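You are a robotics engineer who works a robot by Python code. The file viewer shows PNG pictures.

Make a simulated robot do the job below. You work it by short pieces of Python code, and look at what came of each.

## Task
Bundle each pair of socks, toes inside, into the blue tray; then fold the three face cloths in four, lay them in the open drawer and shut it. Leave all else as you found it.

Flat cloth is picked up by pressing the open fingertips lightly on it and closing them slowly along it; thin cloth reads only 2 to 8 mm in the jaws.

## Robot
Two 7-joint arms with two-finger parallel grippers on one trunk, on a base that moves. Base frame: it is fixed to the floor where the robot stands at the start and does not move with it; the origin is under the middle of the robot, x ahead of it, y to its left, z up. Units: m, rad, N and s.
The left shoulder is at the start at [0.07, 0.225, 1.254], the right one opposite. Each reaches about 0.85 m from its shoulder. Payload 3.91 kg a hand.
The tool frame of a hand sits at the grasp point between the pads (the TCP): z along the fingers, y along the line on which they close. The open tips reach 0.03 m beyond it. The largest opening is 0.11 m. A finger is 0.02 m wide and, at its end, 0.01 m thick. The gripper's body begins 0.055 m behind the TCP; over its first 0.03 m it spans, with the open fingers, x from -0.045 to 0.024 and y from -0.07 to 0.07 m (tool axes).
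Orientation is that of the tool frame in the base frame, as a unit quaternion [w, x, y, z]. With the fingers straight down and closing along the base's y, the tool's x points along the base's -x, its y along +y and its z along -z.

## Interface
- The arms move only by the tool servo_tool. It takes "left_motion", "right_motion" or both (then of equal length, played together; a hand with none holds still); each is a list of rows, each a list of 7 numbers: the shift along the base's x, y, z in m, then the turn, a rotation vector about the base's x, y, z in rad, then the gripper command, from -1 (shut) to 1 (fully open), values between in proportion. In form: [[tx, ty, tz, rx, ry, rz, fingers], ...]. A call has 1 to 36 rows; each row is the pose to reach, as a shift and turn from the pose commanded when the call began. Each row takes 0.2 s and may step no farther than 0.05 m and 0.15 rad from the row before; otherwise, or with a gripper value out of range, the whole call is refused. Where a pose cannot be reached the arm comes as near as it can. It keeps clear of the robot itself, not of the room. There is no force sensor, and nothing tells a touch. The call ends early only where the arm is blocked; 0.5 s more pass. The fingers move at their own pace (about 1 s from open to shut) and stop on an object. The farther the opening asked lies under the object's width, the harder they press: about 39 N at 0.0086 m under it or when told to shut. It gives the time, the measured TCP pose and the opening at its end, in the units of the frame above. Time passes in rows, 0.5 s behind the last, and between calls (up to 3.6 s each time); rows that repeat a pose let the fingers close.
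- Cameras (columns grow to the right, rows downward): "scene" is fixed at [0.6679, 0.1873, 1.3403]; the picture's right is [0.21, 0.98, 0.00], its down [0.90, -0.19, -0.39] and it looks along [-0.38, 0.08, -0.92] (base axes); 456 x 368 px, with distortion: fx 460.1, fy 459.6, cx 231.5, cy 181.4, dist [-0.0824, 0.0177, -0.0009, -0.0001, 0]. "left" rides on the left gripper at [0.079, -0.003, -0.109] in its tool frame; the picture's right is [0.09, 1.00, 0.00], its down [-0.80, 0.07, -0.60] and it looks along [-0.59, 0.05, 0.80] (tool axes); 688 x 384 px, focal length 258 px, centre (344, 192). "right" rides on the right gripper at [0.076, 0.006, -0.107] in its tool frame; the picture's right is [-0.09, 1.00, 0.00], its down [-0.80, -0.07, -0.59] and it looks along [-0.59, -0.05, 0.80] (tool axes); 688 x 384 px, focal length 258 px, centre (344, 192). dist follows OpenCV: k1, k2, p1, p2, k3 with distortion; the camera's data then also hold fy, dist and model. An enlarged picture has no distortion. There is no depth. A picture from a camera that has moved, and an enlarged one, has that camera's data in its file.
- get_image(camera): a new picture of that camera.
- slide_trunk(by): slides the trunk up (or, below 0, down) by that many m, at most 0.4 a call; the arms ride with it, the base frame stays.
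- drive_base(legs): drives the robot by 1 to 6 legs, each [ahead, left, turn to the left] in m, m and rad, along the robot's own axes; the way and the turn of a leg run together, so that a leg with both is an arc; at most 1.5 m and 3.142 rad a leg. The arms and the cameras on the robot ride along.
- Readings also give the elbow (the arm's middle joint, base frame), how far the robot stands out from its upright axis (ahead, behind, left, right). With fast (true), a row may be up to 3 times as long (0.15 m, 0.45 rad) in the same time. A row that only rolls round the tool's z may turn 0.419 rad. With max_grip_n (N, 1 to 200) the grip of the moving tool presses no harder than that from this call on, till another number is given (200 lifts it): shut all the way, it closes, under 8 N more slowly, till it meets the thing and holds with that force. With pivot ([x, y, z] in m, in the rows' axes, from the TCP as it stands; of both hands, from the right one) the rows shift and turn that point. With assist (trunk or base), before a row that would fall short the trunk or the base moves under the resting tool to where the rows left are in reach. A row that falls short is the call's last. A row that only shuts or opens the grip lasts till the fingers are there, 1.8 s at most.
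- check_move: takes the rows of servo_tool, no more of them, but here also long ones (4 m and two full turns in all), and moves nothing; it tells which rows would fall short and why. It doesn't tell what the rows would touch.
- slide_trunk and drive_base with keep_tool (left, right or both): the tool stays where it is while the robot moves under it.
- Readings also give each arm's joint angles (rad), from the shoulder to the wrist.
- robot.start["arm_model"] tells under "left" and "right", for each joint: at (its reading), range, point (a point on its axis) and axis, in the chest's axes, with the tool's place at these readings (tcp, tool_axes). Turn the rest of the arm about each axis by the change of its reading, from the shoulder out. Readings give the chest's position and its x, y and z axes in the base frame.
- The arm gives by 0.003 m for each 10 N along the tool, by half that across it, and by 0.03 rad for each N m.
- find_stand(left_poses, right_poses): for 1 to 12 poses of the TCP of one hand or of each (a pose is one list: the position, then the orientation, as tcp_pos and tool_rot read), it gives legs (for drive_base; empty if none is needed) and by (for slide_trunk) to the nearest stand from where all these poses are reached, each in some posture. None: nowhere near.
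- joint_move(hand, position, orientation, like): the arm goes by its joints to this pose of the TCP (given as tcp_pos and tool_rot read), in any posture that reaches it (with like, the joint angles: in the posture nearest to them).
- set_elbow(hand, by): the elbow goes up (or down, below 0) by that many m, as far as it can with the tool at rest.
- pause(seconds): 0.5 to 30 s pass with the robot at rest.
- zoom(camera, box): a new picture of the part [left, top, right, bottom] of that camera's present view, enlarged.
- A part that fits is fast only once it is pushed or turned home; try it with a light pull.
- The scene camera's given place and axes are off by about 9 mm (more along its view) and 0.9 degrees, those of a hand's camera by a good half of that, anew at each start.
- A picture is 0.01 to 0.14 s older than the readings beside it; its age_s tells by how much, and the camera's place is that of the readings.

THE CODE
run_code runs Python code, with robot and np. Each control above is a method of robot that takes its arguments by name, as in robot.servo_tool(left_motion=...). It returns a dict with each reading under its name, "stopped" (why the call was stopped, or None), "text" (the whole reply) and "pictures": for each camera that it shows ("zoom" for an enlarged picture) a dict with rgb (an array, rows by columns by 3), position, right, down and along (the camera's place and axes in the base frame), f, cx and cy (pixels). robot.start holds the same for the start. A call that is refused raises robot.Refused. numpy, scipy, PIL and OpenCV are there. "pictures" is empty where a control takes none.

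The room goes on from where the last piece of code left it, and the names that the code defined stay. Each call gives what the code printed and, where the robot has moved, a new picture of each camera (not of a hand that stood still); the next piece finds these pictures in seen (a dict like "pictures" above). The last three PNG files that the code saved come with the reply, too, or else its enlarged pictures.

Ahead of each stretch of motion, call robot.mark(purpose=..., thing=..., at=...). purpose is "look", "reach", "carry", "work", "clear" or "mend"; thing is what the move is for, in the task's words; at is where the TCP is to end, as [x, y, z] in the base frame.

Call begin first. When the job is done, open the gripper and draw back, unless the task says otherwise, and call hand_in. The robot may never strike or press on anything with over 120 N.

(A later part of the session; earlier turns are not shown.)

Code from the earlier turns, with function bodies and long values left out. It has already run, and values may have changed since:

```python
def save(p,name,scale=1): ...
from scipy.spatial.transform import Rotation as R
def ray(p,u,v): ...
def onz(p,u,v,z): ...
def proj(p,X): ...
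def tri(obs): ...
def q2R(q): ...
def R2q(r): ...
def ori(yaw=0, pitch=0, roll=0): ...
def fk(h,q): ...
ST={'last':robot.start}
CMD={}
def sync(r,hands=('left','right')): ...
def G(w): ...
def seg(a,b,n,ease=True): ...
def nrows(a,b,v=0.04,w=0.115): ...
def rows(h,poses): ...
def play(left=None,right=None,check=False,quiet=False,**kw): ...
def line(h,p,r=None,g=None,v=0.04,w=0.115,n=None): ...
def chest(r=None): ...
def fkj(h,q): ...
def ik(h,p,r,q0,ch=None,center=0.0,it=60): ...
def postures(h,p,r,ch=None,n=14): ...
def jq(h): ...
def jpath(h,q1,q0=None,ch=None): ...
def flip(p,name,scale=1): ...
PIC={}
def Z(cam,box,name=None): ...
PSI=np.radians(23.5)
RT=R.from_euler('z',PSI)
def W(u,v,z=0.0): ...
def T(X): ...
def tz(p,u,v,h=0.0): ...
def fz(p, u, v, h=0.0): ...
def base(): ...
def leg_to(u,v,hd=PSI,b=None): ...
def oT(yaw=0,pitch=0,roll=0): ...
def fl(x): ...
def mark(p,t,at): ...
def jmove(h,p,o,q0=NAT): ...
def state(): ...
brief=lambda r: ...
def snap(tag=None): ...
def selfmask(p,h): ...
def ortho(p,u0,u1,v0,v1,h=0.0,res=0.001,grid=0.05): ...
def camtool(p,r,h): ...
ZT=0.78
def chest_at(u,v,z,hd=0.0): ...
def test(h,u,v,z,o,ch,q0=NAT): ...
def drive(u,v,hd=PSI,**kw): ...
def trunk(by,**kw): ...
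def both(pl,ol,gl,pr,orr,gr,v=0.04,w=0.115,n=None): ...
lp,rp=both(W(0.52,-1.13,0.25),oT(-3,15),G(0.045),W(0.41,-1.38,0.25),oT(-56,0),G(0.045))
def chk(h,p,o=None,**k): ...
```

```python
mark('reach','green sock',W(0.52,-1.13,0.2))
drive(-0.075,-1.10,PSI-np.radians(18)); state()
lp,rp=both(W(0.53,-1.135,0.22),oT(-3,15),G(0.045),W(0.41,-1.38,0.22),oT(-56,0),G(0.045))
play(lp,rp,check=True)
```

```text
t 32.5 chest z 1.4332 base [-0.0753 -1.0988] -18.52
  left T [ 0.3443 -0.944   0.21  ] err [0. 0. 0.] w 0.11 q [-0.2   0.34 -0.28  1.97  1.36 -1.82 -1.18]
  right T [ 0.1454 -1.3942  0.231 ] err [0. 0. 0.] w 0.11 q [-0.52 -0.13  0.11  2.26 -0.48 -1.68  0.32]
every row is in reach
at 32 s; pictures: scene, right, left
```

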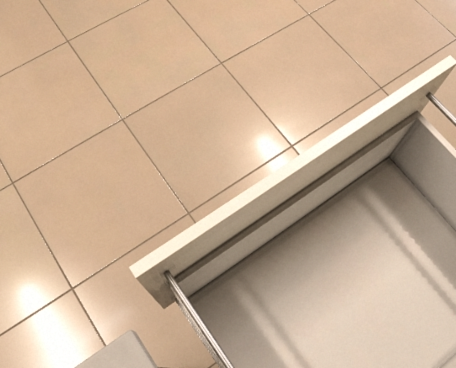

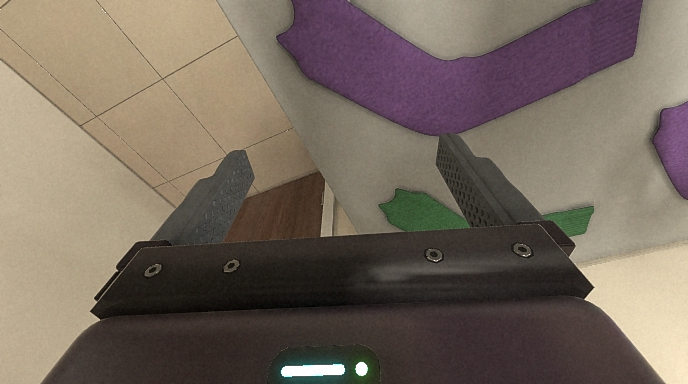

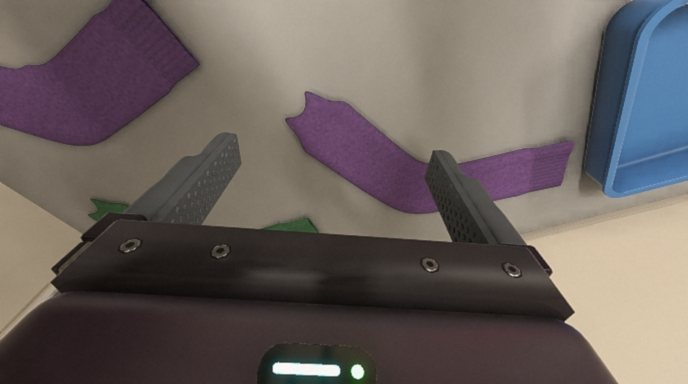

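```python
PIC['left5']=seen['left'];PIC['right5']=seen['right']
mark('reach','green sock',W(0.53,-1.135,0.1))
play(lp,rp); snap('6')
trunk(-0.12); state(); s=snap('7')
save(np.hstack([ortho(PIC['left6'],0.3,0.72,-1.5,-0.9,h=0.004),ortho(PIC['right6'],0.3,0.72,-1.55,-1.05,h=0.004)]),'a.png')
save(np.hstack([ortho(PIC['left7'],0.3,0.72,-1.5,-0.9,h=0.004),ortho(PIC['right7'],0.3,0.72,-1.55,-1.05,h=0.004)]),'b.png')
```

```text
t 35.0 chest z 1.4332 base [-0.0752 -1.0989] -18.52
  left T [ 0.5297 -1.1367  0.2198] err [-0.0003 -0.0017 -0.0002] w 0.0454 q [ 0.41 -0.15 -0.26  1.26  1.03 -1.37 -0.48]
  right T [ 0.4108 -1.381   0.2185] err [ 0.0008 -0.001  -0.0015] w 0.0445 q [ 0.36 -0.09 -0.19  1.33 -0.09 -1.7   0.96]
t 37.0 chest z 1.3129 base [-0.0752 -1.0989] -18.52
  left T [ 0.5301 -1.1357  0.1008] err [0. 0. 0.] w 0.0454 q [ 0.41 -0.15 -0.26  1.26  1.04 -1.37 -0.49]
  right T [ 0.4113 -1.3805  0.0996] err [0. 0. 0.] w 0.0445 q [ 0.37 -0.09 -0.22  1.33  0.03 -1.7   0.86]
at 37 s; pictures: scene, right, left, a.png, b.png
```

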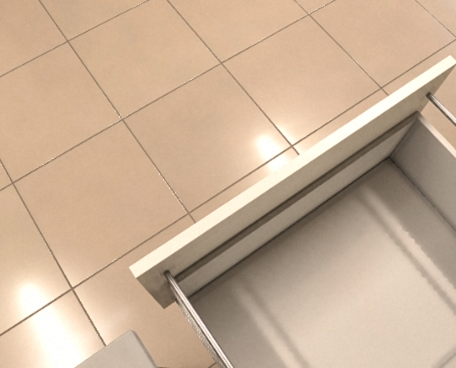

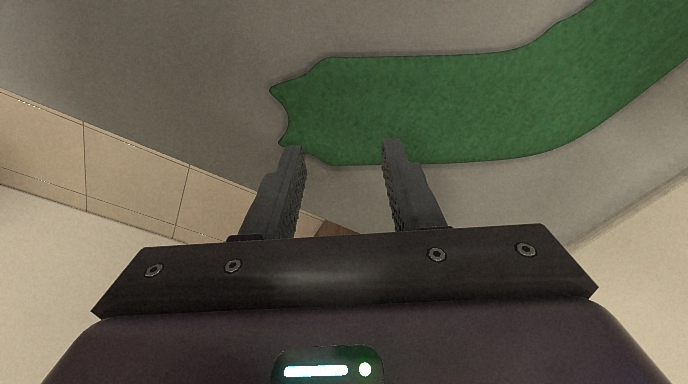

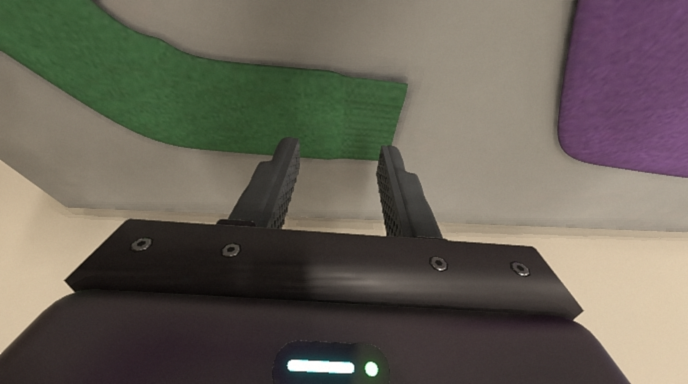

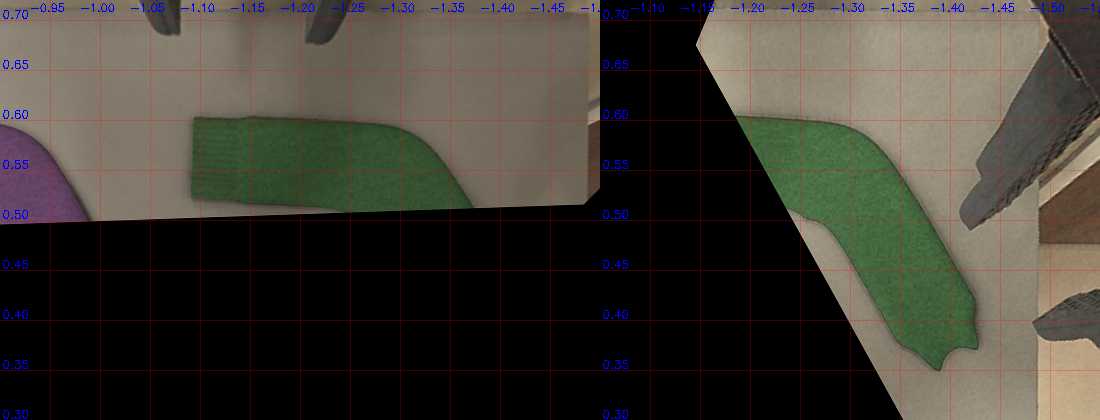

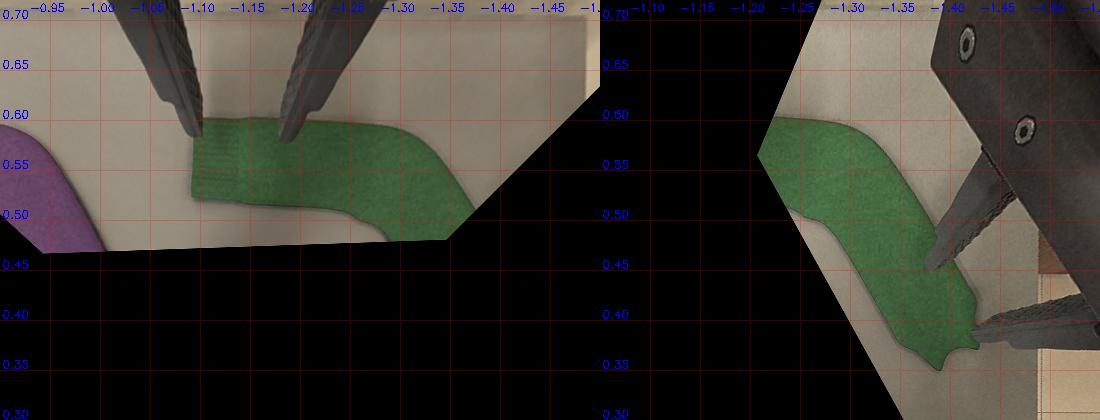

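```python
def tip(u,v,h,o,w=0.0):
    # TCP for the tips' centre over (u,v) with their lowest corner h above the table
    z=o.apply([0,0,0.03]); low=min(o.apply([x,y,0.03])[2] for x in(-0.01,0.01) for y in(-w/2,w/2))
    p=W(u,v,0); return np.array([p[0]-z[0],p[1]-z[1],p[2]+h-low])
def path(h,wps,start=None):
    # wps: (pos, rot or None, grip or None, rows or None)
    a=start or CMD[h]; out=[]
    for wp in wps:
        p,o,g,n=(list(wp)+[None]*4)[:4]
        b=[a[0] if p is None else np.array(p,float),a[1] if o is None else o,a[2] if g is None else g]
        out+=seg(a,b,n or nrows(a,b)); a=b
    return out
def go(left=None,right=None,**kw):
    n=max(len(left or []),len(right or []))
    if n<=36:
        a={h+'_motion':rows(h,list(x)+[x[-1]]*(n-len(x))) for h,x in (('left',left),('right',right)) if x}
        t=robot.check_move(**a)['text']
        if 'every row is in reach' not in t or 'short' in t: raise Exception('CHECK: '+t)
    return play(left,right,**kw)
oL,oR=oT(-3,15),oT(-57,0)
mark('reach','green sock',tip(0.561,-1.137,0,oL))
go(path('left',[(tip(0.561,-1.137,0.012,oL),oL,None,3),(tip(0.561,-1.137,0.0,oL),oL,None,3)]),
   path('right',[(tip(0.414,-1.377,0.012,oR),oR,None,3),(tip(0.414,-1.377,0.0,oR),oR,None,3)]))
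a=Z('left',[250,90,430,210]);b=Z('right',[250,90,430,210]); save(np.vstack([a['rgb'][::-1,::-1],b['rgb'][::-1,::-1]]),'a.png')
```

```text
t 39.0 chest z 1.3134 base [-0.0753 -1.0989] -18.52
  left T [ 0.5528 -1.1377  0.0332] err [-0.0004 -0.0011  0.0016] w 0.0452 q [ 0.42 -0.15 -0.12  1.04  0.53 -1.19 -0.09]
  right T [ 0.4139 -1.3772  0.0323] err [-0.0001 -0.0002  0.0023] w 0.0445 q [ 0.38 -0.09 -0.23  1.12  0.04 -1.51  0.88]
at 39 s; pictures: scene, right, left, a.png
```

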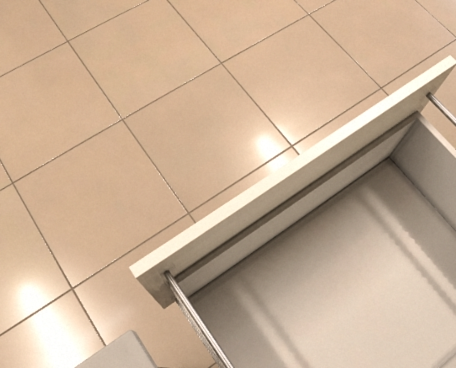

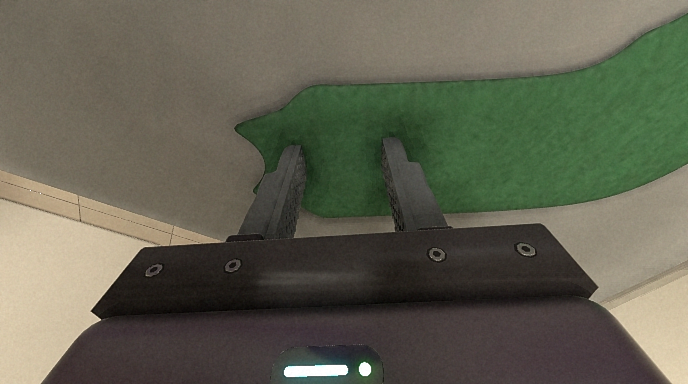

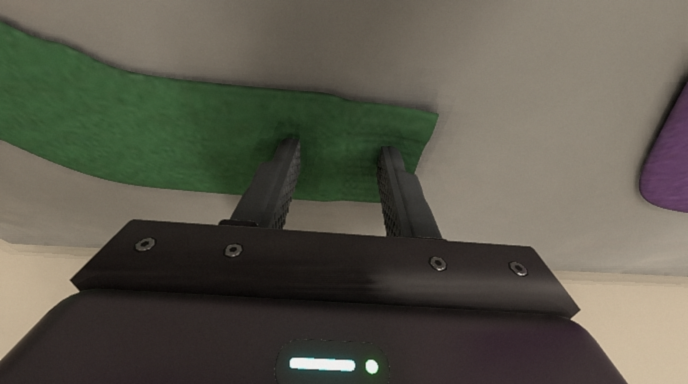

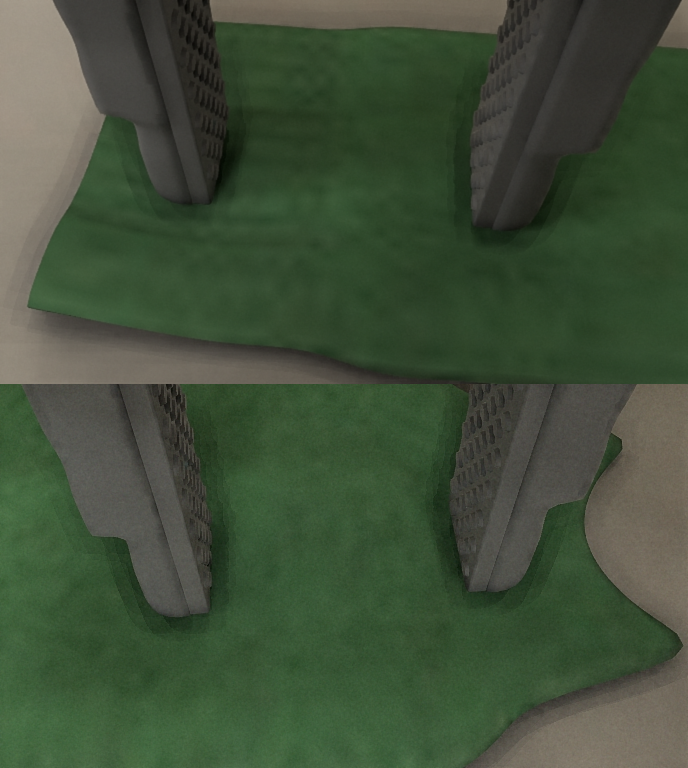

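```python
mark('work','green sock',CMD['left'][0])
def closing(h,n=6,hold=2): return path(h,[(None,None,-1.0,n),(None,None,-1.0,hold)])
play(closing('left'),closing('right'))
def tips(name='a.png',box=(230,70,460,230)):
    a=Z('left',box);b=Z('right',box); save(np.hstack([a['rgb'][::-1,::-1],b['rgb'][::-1,::-1]]),name)
tips()
```

```text
t 43.0 chest z 1.3132 base [-0.0753 -1.0989] -18.52
  left T [ 0.5532 -1.1378  0.0332] err [-0.0001 -0.0013  0.0016] w 0.0032 q [ 0.42 -0.15 -0.12  1.05  0.54 -1.18 -0.09]
  right T [ 0.4148 -1.3763  0.0323] err [0.0008 0.0007 0.0023] w 0.0032 q [ 0.39 -0.09 -0.23  1.12  0.04 -1.51  0.88]
at 43 s; pictures: scene, right, left, a.png
```

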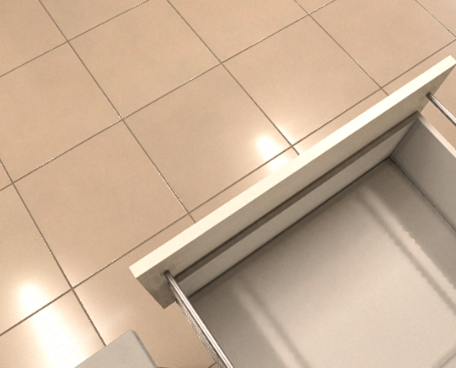

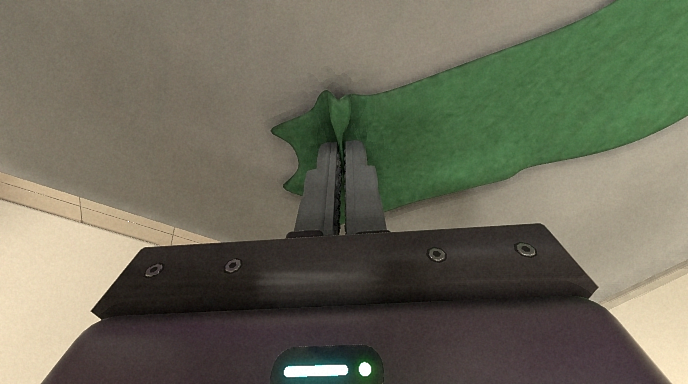

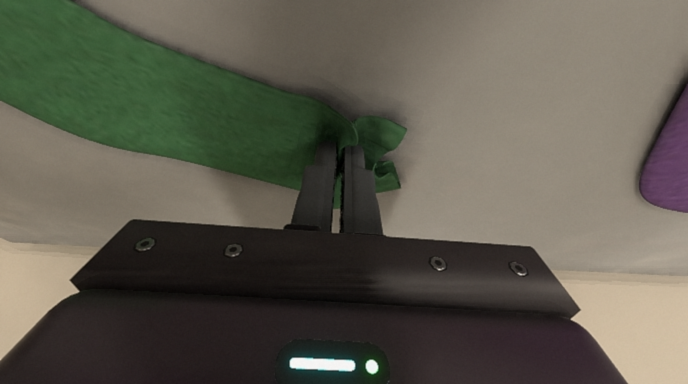

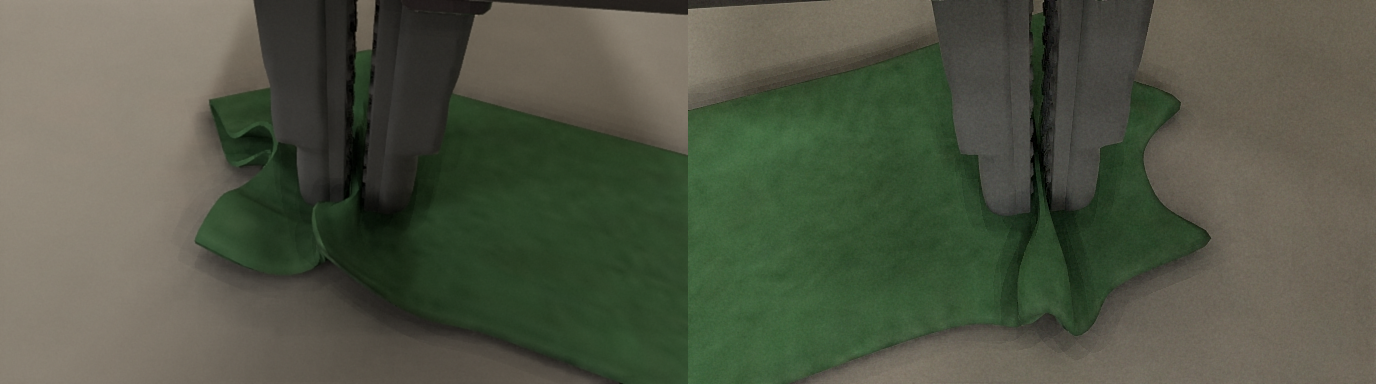

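```python
save(np.vstack([ortho(PIC['left3'],0.05,0.35,-1.15,-0.55,h=0.004),ortho(PIC['right3'],0.05,0.35,-1.15,-0.55,h=0.004)]),'b.png')
mark('carry','green sock',W(0.24,-0.72,0.17))
trunk(0.09)
def inbase(x,y,h):
    b=base(); return np.r_[b[:2],ZT+h]+R.from_euler('z',b[2]).apply([x,y,0])
hd=np.degrees(base()[2]-PSI)
lp,rp=both(inbase(0.37,0.15,0.17),oT(hd+8,15),None,inbase(0.275,-0.09,0.17),oT(hd-46,0),None,v=0.035)
go(lp,rp)
```

```text
t 47.2 chest z 1.4027 base [-0.0753 -1.0989] -18.52
  left T [ 0.3222 -1.0731  0.1711] err [-0.0009  0.0011  0.0011] w 0.0032 q [-0.24  0.26 -0.58  2.03  0.88 -1.44 -0.12]
  right T [ 0.1556 -1.2716  0.1714] err [-0.0013 -0.      0.0014] w 0.0032 q [-0.36  0.3  -0.63  2.13  0.26 -1.67  1.23]
at 47 s; pictures: scene, right, left, b.png
```

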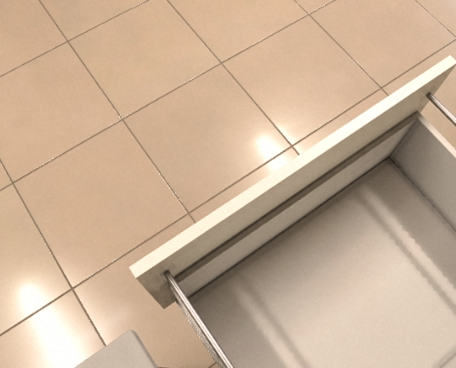

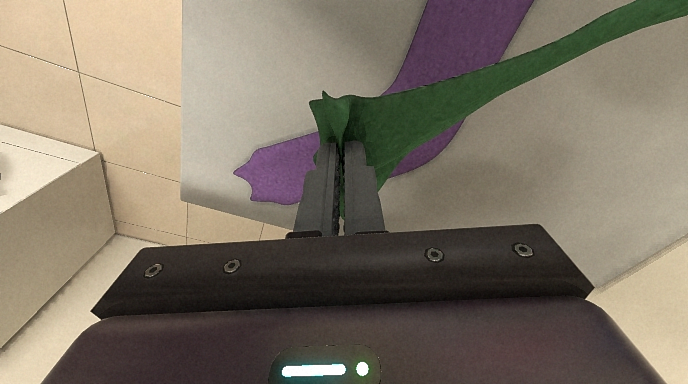

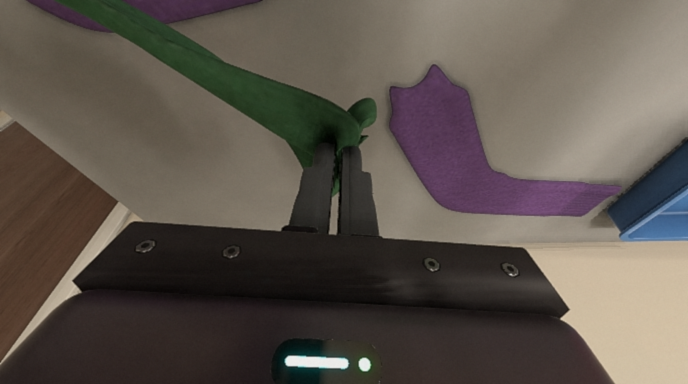

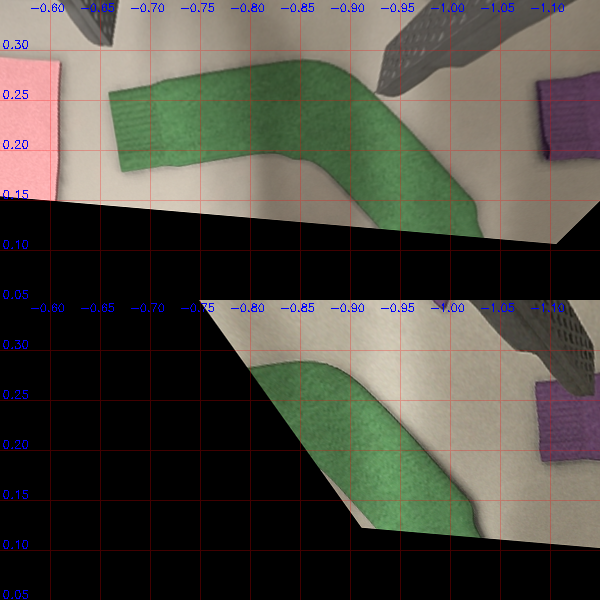

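```python
mark('carry','green sock',W(0.28,-0.72,0.17))
drive(-0.09,-0.87); state(); s=snap('8')
flip(s['left'],'a.png',1.5); flip(s['right'],'b.png',1.5)
def rigid(P,Q):
    P=np.array(P,float);Q=np.array(Q,float);a=P-P.mean(0);b=Q-Q.mean(0)
    th=np.arctan2((a[:,0]*b[:,1]-a[:,1]*b[:,0]).sum(),(a*b).sum());M=np.array([[np.cos(th),-np.sin(th)],[np.sin(th),np.cos(th)]])
    f=lambda x:(np.array(x)-P.mean(0))@M.T+Q.mean(0); print('angle',np.degrees(th),'res',np.abs(f(P)-Q).max()); return f,np.degrees(th)
fG,thG=rigid([(0.602,-1.094),(0.522,-1.091),(0.350,-1.391),(0.372,-1.429)],[(0.258,-0.659),(0.179,-0.671),(0.074,-1.003),(0.103,-1.037)])
print(fG([(0.561,-1.162),(0.435,-1.363),(0.585,-1.32),(0.50,-1.27)]))
```

```text
t 49.7 chest z 1.4027 base [-0.0906 -0.8747] -0.52
  left T [ 0.2812 -0.721   0.1709] err [0. 0. 0.] w 0.0032 q [-0.25  0.26 -0.58  2.03  0.88 -1.44 -0.12]
  right T [ 0.1846 -0.9613  0.1716] err [0. 0. 0.] w 0.0032 q [-0.36  0.3  -0.63  2.13  0.26 -1.67  1.23]
angle 12.180364403014375 res 0.0020926224900139623
[[ 0.2319 -0.7343]
 [ 0.1512 -0.9573]
 [ 0.2887 -0.8836]
 [ 0.1951 -0.8527]]
at 50 s; pictures: scene, right, left, a.png, b.png
```

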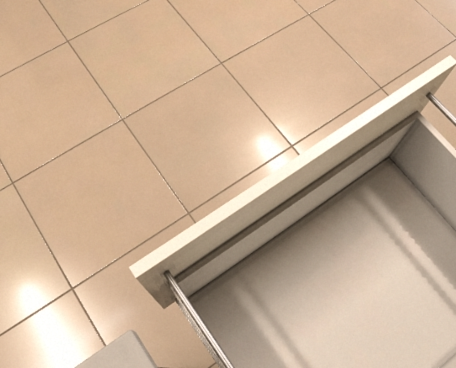

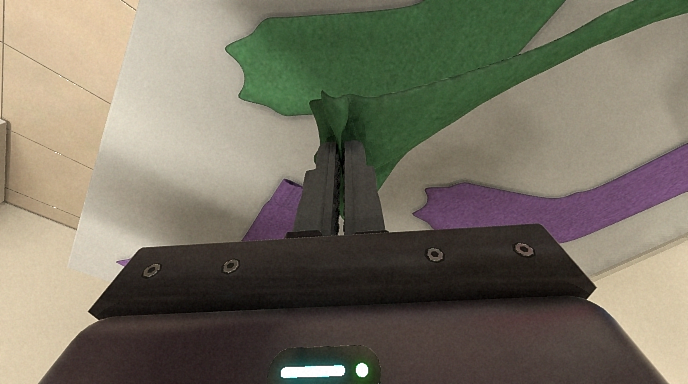

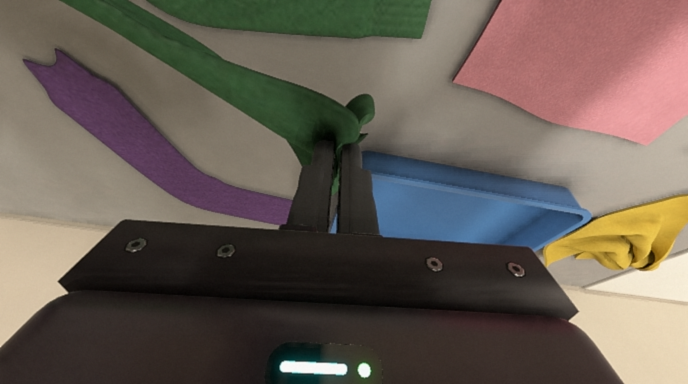

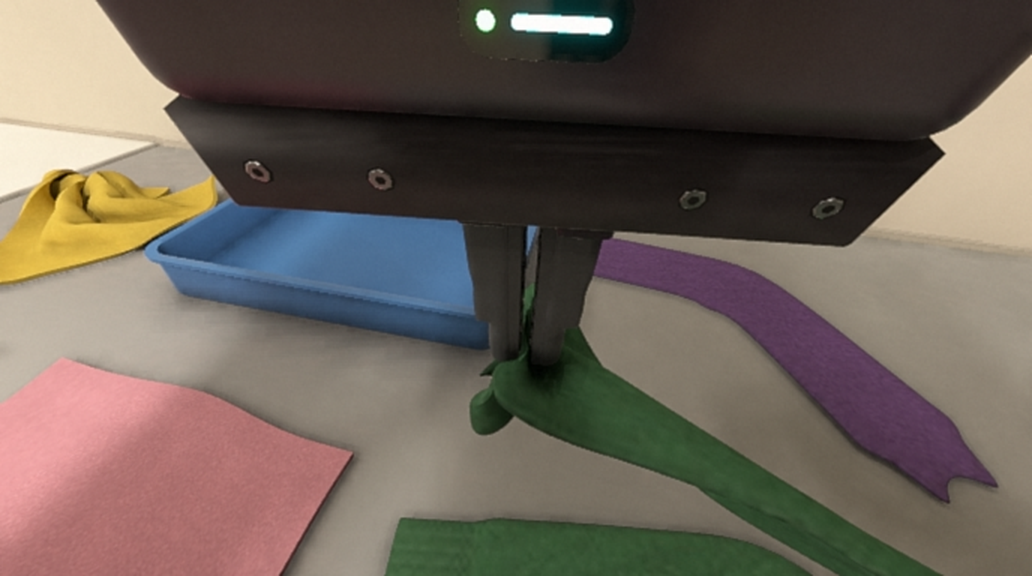

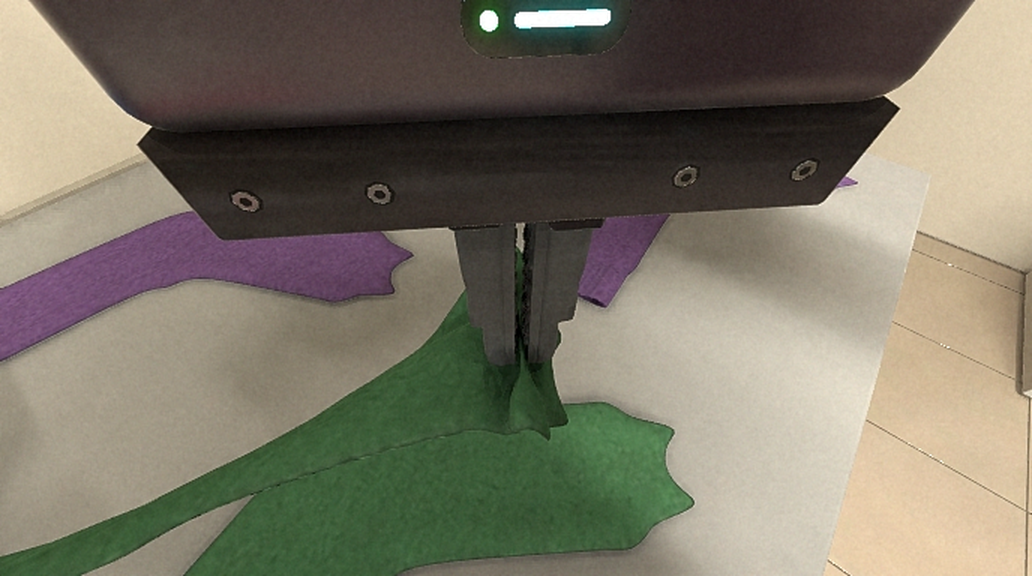

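```python
def uv(yaw): return np.array([-np.sin(np.radians(yaw)),np.cos(np.radians(yaw))])
def laysock(tl,tr,oL,oR,Rr_=0.092):
    tl=np.array(tl);tr=np.array(tr); ch=(tl-tr)/np.linalg.norm(tl-tr); n=np.array([ch[1],-ch[0]])
    out=[]
    for h,t,o in (('left',tl,oL),('right',tr,oR)):
        P=path(h,[(tip(*(t+n*Rr_),Rr_+0.012,o),o,None,4)])
        for th in np.radians([0,14,29,44,58,70,80,87,90]):
            P.append([tip(*(t+n*Rr_*(1-np.sin(th))),0.004+(Rr_+0.004)*np.cos(th),o),o,-1.0])
        out.append(P)
    return out
oL,oR=oT(-3+thG,15),oT(-57+thG,0)
tl=np.array([0.2319,-0.7343])+0.004*uv(-3+thG); tr=np.array([0.1512,-0.9573])-0.004*uv(-57+thG)
mark('carry','green sock',tip(*tl,0.004,oL))
go(*laysock(tl,tr,oL,oR)); s=snap('9')
flip(s['left'],'a.png',1.5); flip(s['right'],'b.png',1.5)
```

```text
t 52.8 chest z 1.4029 base [-0.0906 -0.8747] -0.52
  left T [ 0.2234 -0.7331  0.0369] err [-0.0002 -0.0015  0.0013] w 0.0032 q [-0.49  0.01 -0.36  1.73  0.5  -0.96  0.02]
  right T [ 0.1484 -0.9612  0.0354] err [ 0.     -0.0011  0.0014] w 0.0032 q [-0.44  0.22 -0.6   1.76  0.27 -1.27  1.14]
at 53 s; pictures: scene, right, left, a.png, b.png
```

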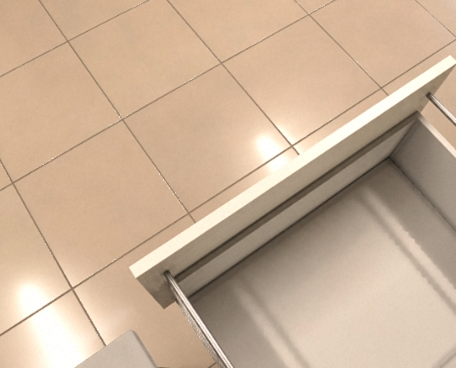

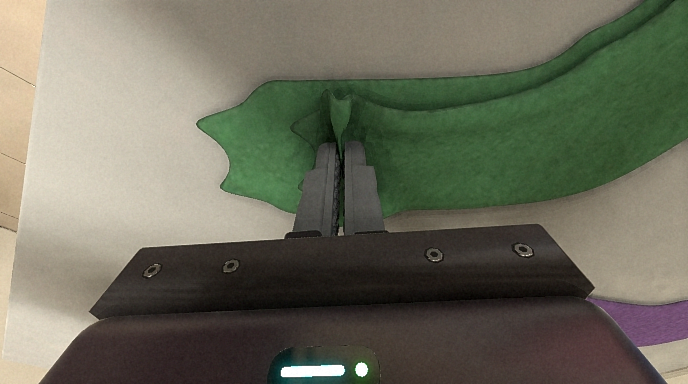

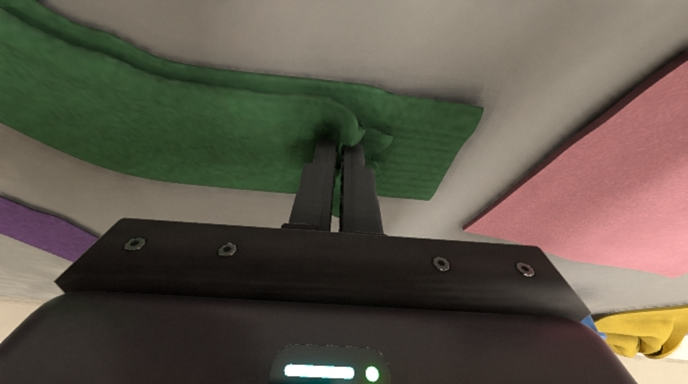

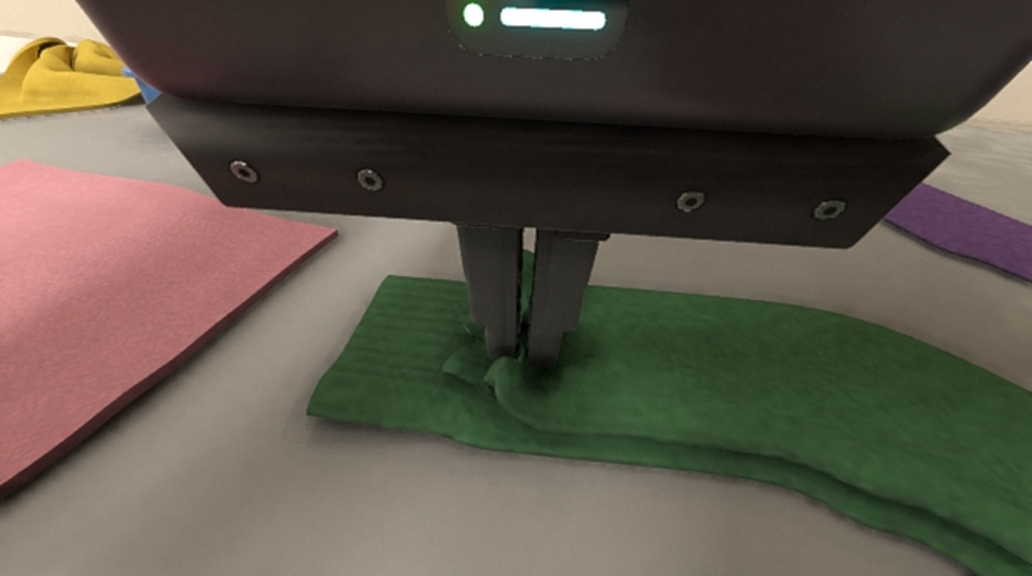

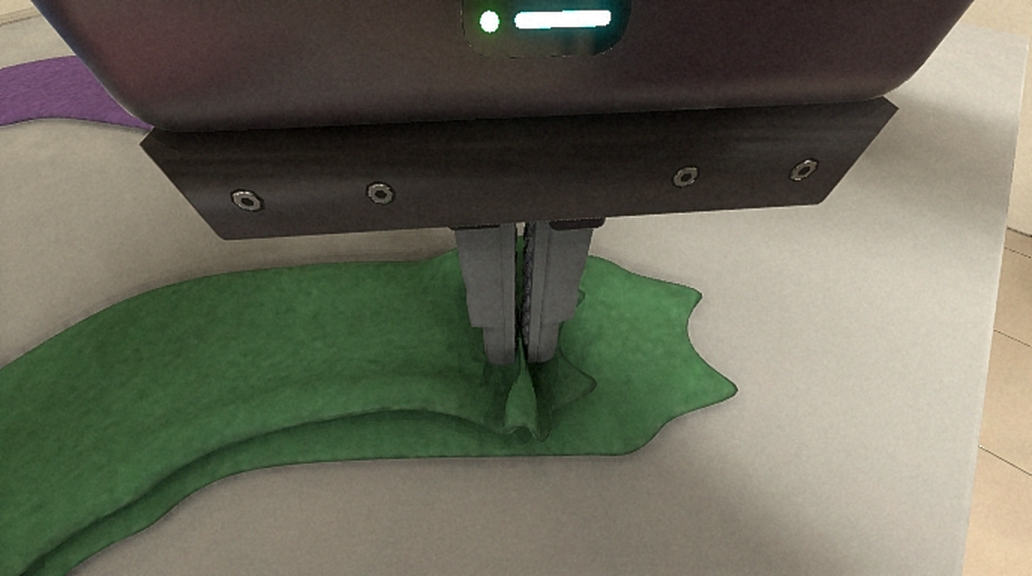

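```python
def unpinch(h,d,w=0.045,lift=0.07):
    p=CMD[h][0];o=CMD[h][1];D=RT.apply([d[0],d[1],0])*(w-0.003)/2;P=[]
    for i in range(6):
        P.append([p+D*np.clip(i/4,0,1),o,G(0.003+(w-0.003)*min(1,(i+1)/4))])
    return P+path(h,[(p+D+[0,0,lift],None,None,3)],start=P[-1])
mark('clear','green socks',CMD['left'][0]+[0,0,0.07])
go(unpinch('left',uv(-3+thG)),unpinch('right',-uv(-57+thG))); s=snap('10')
save(np.hstack([ortho(s['left'],0.0,0.35,-1.1,-0.6,h=0.008),ortho(s['right'],0.0,0.35,-1.1,-0.6,h=0.008)]),'a.png',1.3); tips('b.png',(170,30,520,230))
```

```text
t 55.8 chest z 1.4027 base [-0.0906 -0.8747] -0.52
  left T [ 0.2197 -0.7122  0.1057] err [-0.0005 -0.0013  0.0001] w 0.0452 q [-0.54  0.13 -0.41  1.99  0.63 -1.14 -0.04]
  right T [ 0.1335 -0.9762  0.1042] err [-0.0001 -0.0012  0.0002] w 0.0446 q [-0.52  0.35 -0.63  2.04  0.34 -1.42  1.15]
at 56 s; pictures: scene, right, left, a.png, b.png
```

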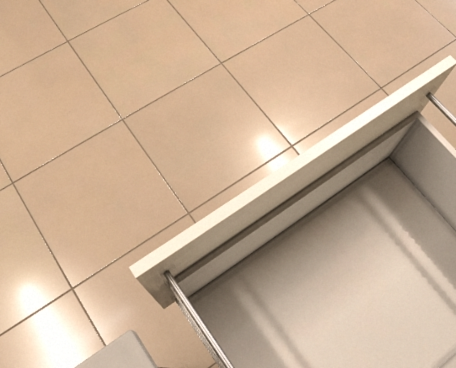

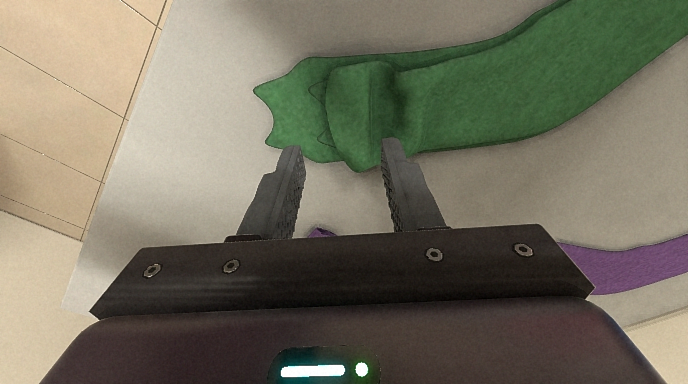

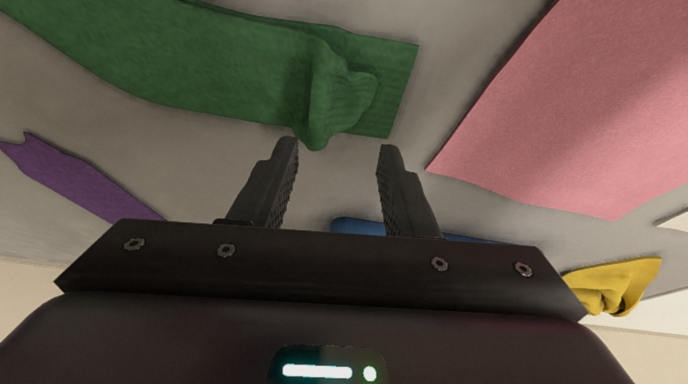

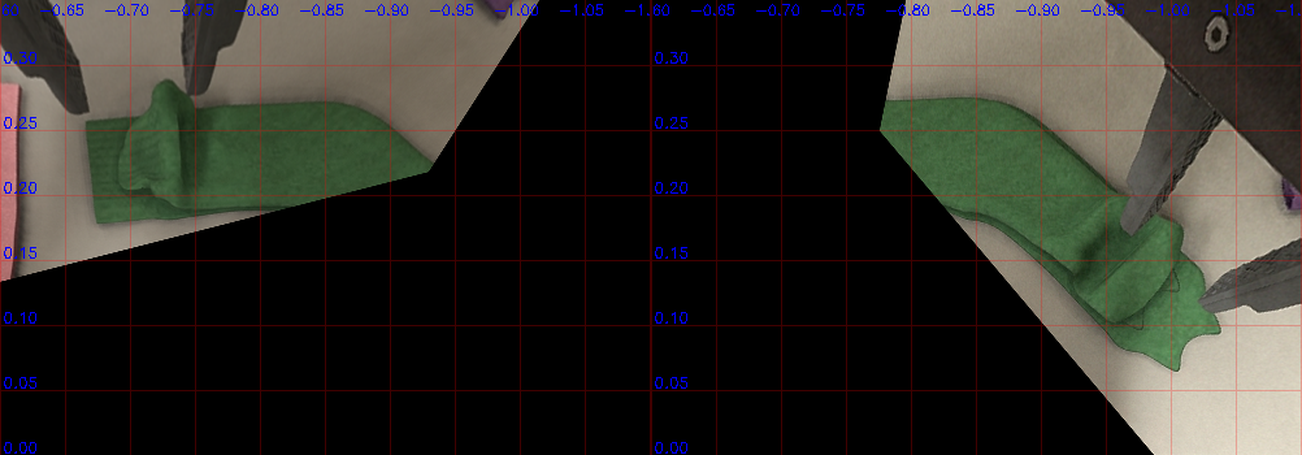

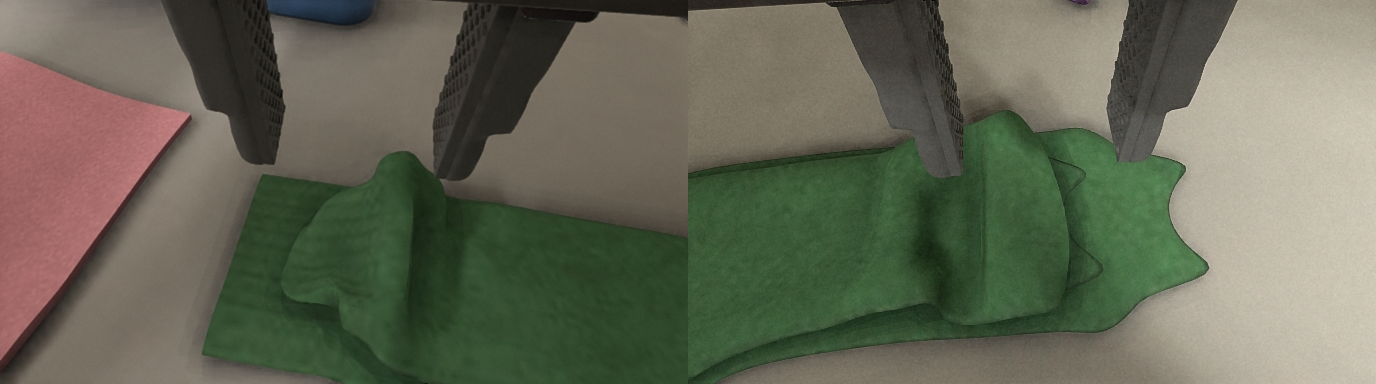

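```python
def tipc(c,o):  # TCP for the tips' centre at table point c=(u,v,h)
    return W(*c)-o.apply([0,0,0.03])
def pinch_path(h,inner,yaw,w,sgn=1,hz=0.0,pitch=0,nclose=6,appr=None,hover=0.035):
    # inner: where the inner finger's face stays; the outer finger lies at inner - sgn*w*uv(yaw)
    d=uv(yaw)*sgn;o=oT(yaw,pitch);c=np.array(inner)-d*w/2
    P=path(h,[(tip(*c,hover,o),o,G(w),appr),(tip(*c,hz+0.008,o),o,None,2),(tip(*c,hz,o),o,None,2)])
    for i in range(nclose+3):
        s=np.clip((i-0.5)/nclose,0,1)
        P.append([tip(*(c+d*s*(w-0.008)/2),hz,o),o,G(w*max(0,1-(i+1)/nclose))])
    return P
def fold_path(a,b,yaw0,yaw1,roll1,H,h0=0.002,h1=0.015,n=8,pitch=0,pitch1=None):
    a=np.array(a);b=np.array(b);P=[];pitch1=pitch if pitch1 is None else pitch1
    for i in range(1,n+1):
        s=i/n;th=np.pi*s;c=a+(b-a)*(1-np.cos(th))/2
        o=oT(yaw0+(yaw1-yaw0)*s,pitch+(pitch1-pitch)*s,0); ax=RT.apply(np.r_[np.cos(np.radians(yaw0+(yaw1-yaw0)*s)),np.sin(np.radians(yaw0+(yaw1-yaw0)*s)),0])
        o=R.from_rotvec(ax*np.radians(roll1*s))*o
        P.append([tipc((*c,h0+(h1-h0)*s+H*np.sin(th)),o),o,-1.0])
    return P
def why(h,P):
    print(h,len(P),robot.check_move(**{h+'_motion':rows(h,P)})['text'])
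d=uv(-43); toe=np.array([0.088,-1.015]); inner=toe+d*0.10
P1=pinch_path('right',inner,-43,0.082,appr=3)
for rl in (-25,-35,-45):
    why('right',P1+fold_path(inner,inner+d*0.07,-43,-38,rl,0.03))
for a in [(0.12,-0.56,0.17,-55,15),(0.15,-0.56,0.2,-70,15),(0.1,-0.58,0.18,-45,10)]:
    why('left',line('left',W(*a[:3]),oT(*a[3:])))
```

```text
right 24 every row is in reach
right 24 right hand would fall short: row 24 (row 24: the arm would meet the robot's body; short by 0.006 m and 0.035 rad; the last pose is in reach with the trunk moved by -0.05 m; with assist the robot looks for a place from which the rows are in reach)
right 24 right hand would fall short: row 23, 24 (row 23: the arm would meet the robot's body; short by 0.01 m and 0.07 rad; the last pose is in reach with the trunk moved by -0.5 m; with assist the robot looks for a place from which the rows are in reach)
left 10 every row is in reach
left 13 every row is in reach
left 9 every row is in reach
at 56 s; pictures: scene
```

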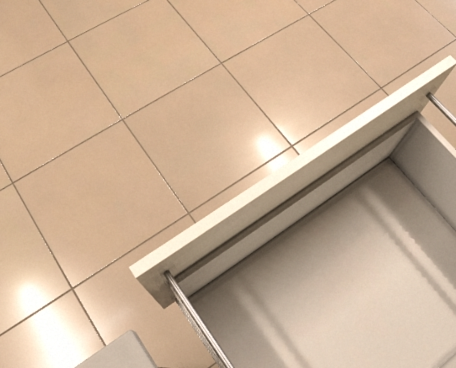

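```python
mark('reach','green socks toes',tip(*inner,0,oT(-43)))
go(line('left',W(0.12,-0.6,0.14),oT(-58,18),n=12),P1)
s=snap(); 
def look(cam,pt,half,name=None,p=None):
    p=p or robot.get_image(camera=cam)['pictures'][cam]; c=proj(p,W(*pt)); dist=(W(*pt)-p['position'])@p['along']; hw=max(58,half*258/dist); hh=hw*384/688
    x0=np.clip(c[0]-hw,0,max(0,688-2*hw)); y0=np.clip(c[1]-hh,0,max(0,384-2*hh))
    return Z(cam,[x0,y0,min(688,x0+2*hw),min(384,y0+2*hh)],name)
a=look('left',(0.17,-0.92,0.02),0.15,'a.png'); b=Z('right',(200,50,490,230),'b.png')
```

```text
t 60.1 chest z 1.4027 base [-0.0906 -0.8747] -0.52
  left T [ 0.1199 -0.6005  0.1398] err [-0.0001 -0.0005 -0.0002] w 0.0452 q [-0.8   0.18  0.48  2.14 -1.28 -0.78  0.03]
  right T [ 0.1531 -0.9451  0.0336] err [-0.0003 -0.0004  0.0036] w 0.0084 q [-0.39  0.22 -0.65  1.73  0.27 -1.28  1.17]
at 60 s; pictures: scene, right, left, a.png, b.png
```

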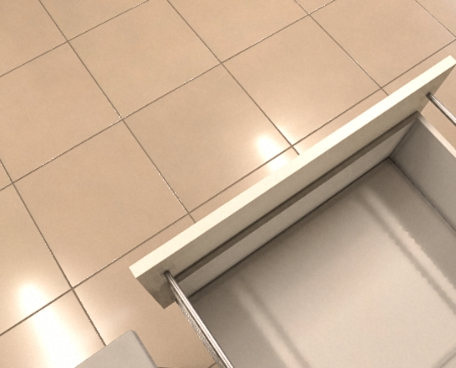

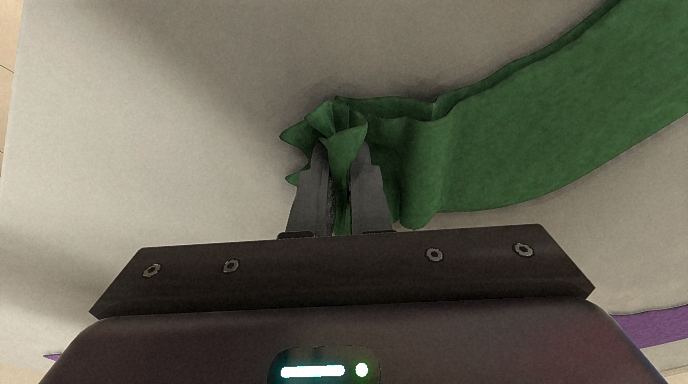

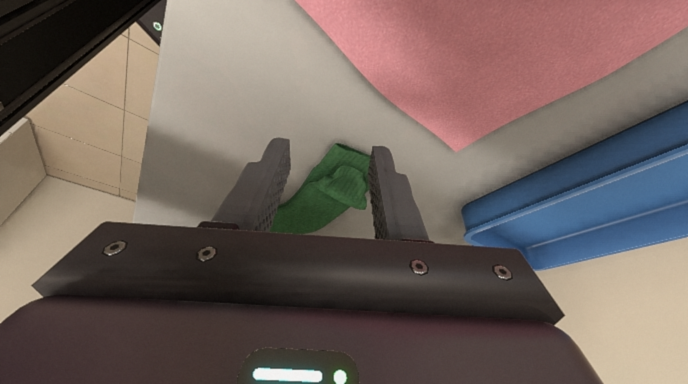

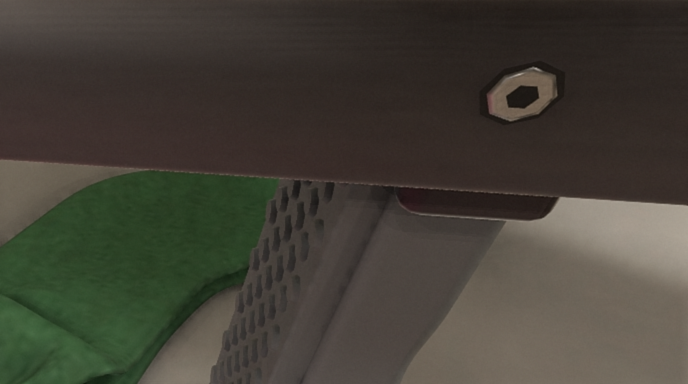

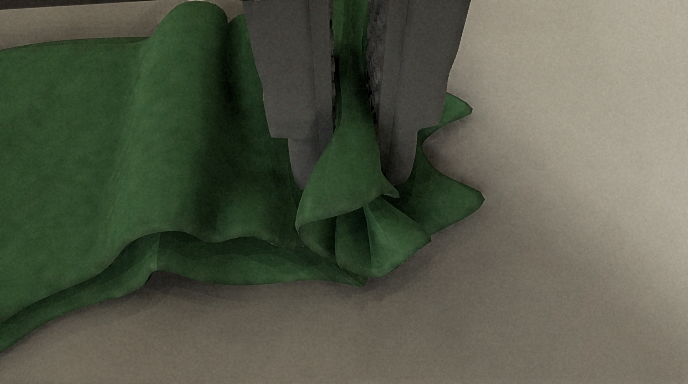

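```python
a_=inner-d*0.004; b_=inner+d*0.072
mark('work','green socks',tipc((*b_,0.015),oT(-38)))
P=fold_path(a_,b_,-43,-38,-25,0.042,h1=0.016)
go(right=P); Z('right',(200,50,490,230),'a.png')
mark('clear','green socks',W(0.17,-0.93,0.11))
P=path('right',[(None,None,G(0.03),3),(CMD['right'][0]+[0,0,0.05],None,None,2),(W(0.17,-0.925,0.115),oT(-38),G(0.05),4)])
go(right=P); s=snap(); Z('right',(170,10,520,220),'b.png'); save(ortho(s['right'],0.05,0.35,-1.1,-0.7,h=0.015,res=0.0005),'c.png')
```

```text
t 62.1 chest z 1.4026 base [-0.0906 -0.8747] -0.52
  left T [ 0.1212 -0.6     0.1395] err [ 0.0012  0.     -0.0005] w 0.0452 q [-0.8   0.18  0.48  2.15 -1.28 -0.78  0.03]
  right T [ 0.2133 -0.8787  0.0433] err [0.0002 0.0005 0.0001] w 0.0082 q [ 0.12 -0.05 -0.9   1.19  0.28 -1.75  1.26]
t 69.4 chest z 1.4026 base [-0.0906 -0.8747] -0.52
  left T [ 0.1199 -0.6006  0.1398] err [-0.0001 -0.0006 -0.0002] w 0.0452 q [-0.8   0.18  0.48  2.14 -1.28 -0.78  0.03]
  right T [ 0.1691 -0.9252  0.115 ] err [-0.0009 -0.0002  0.    ] w 0.0498 q [-0.3   0.29 -0.78  1.94  0.35 -1.52  1.12]
at 69 s; pictures: scene, right, a.png, b.png, c.png
```

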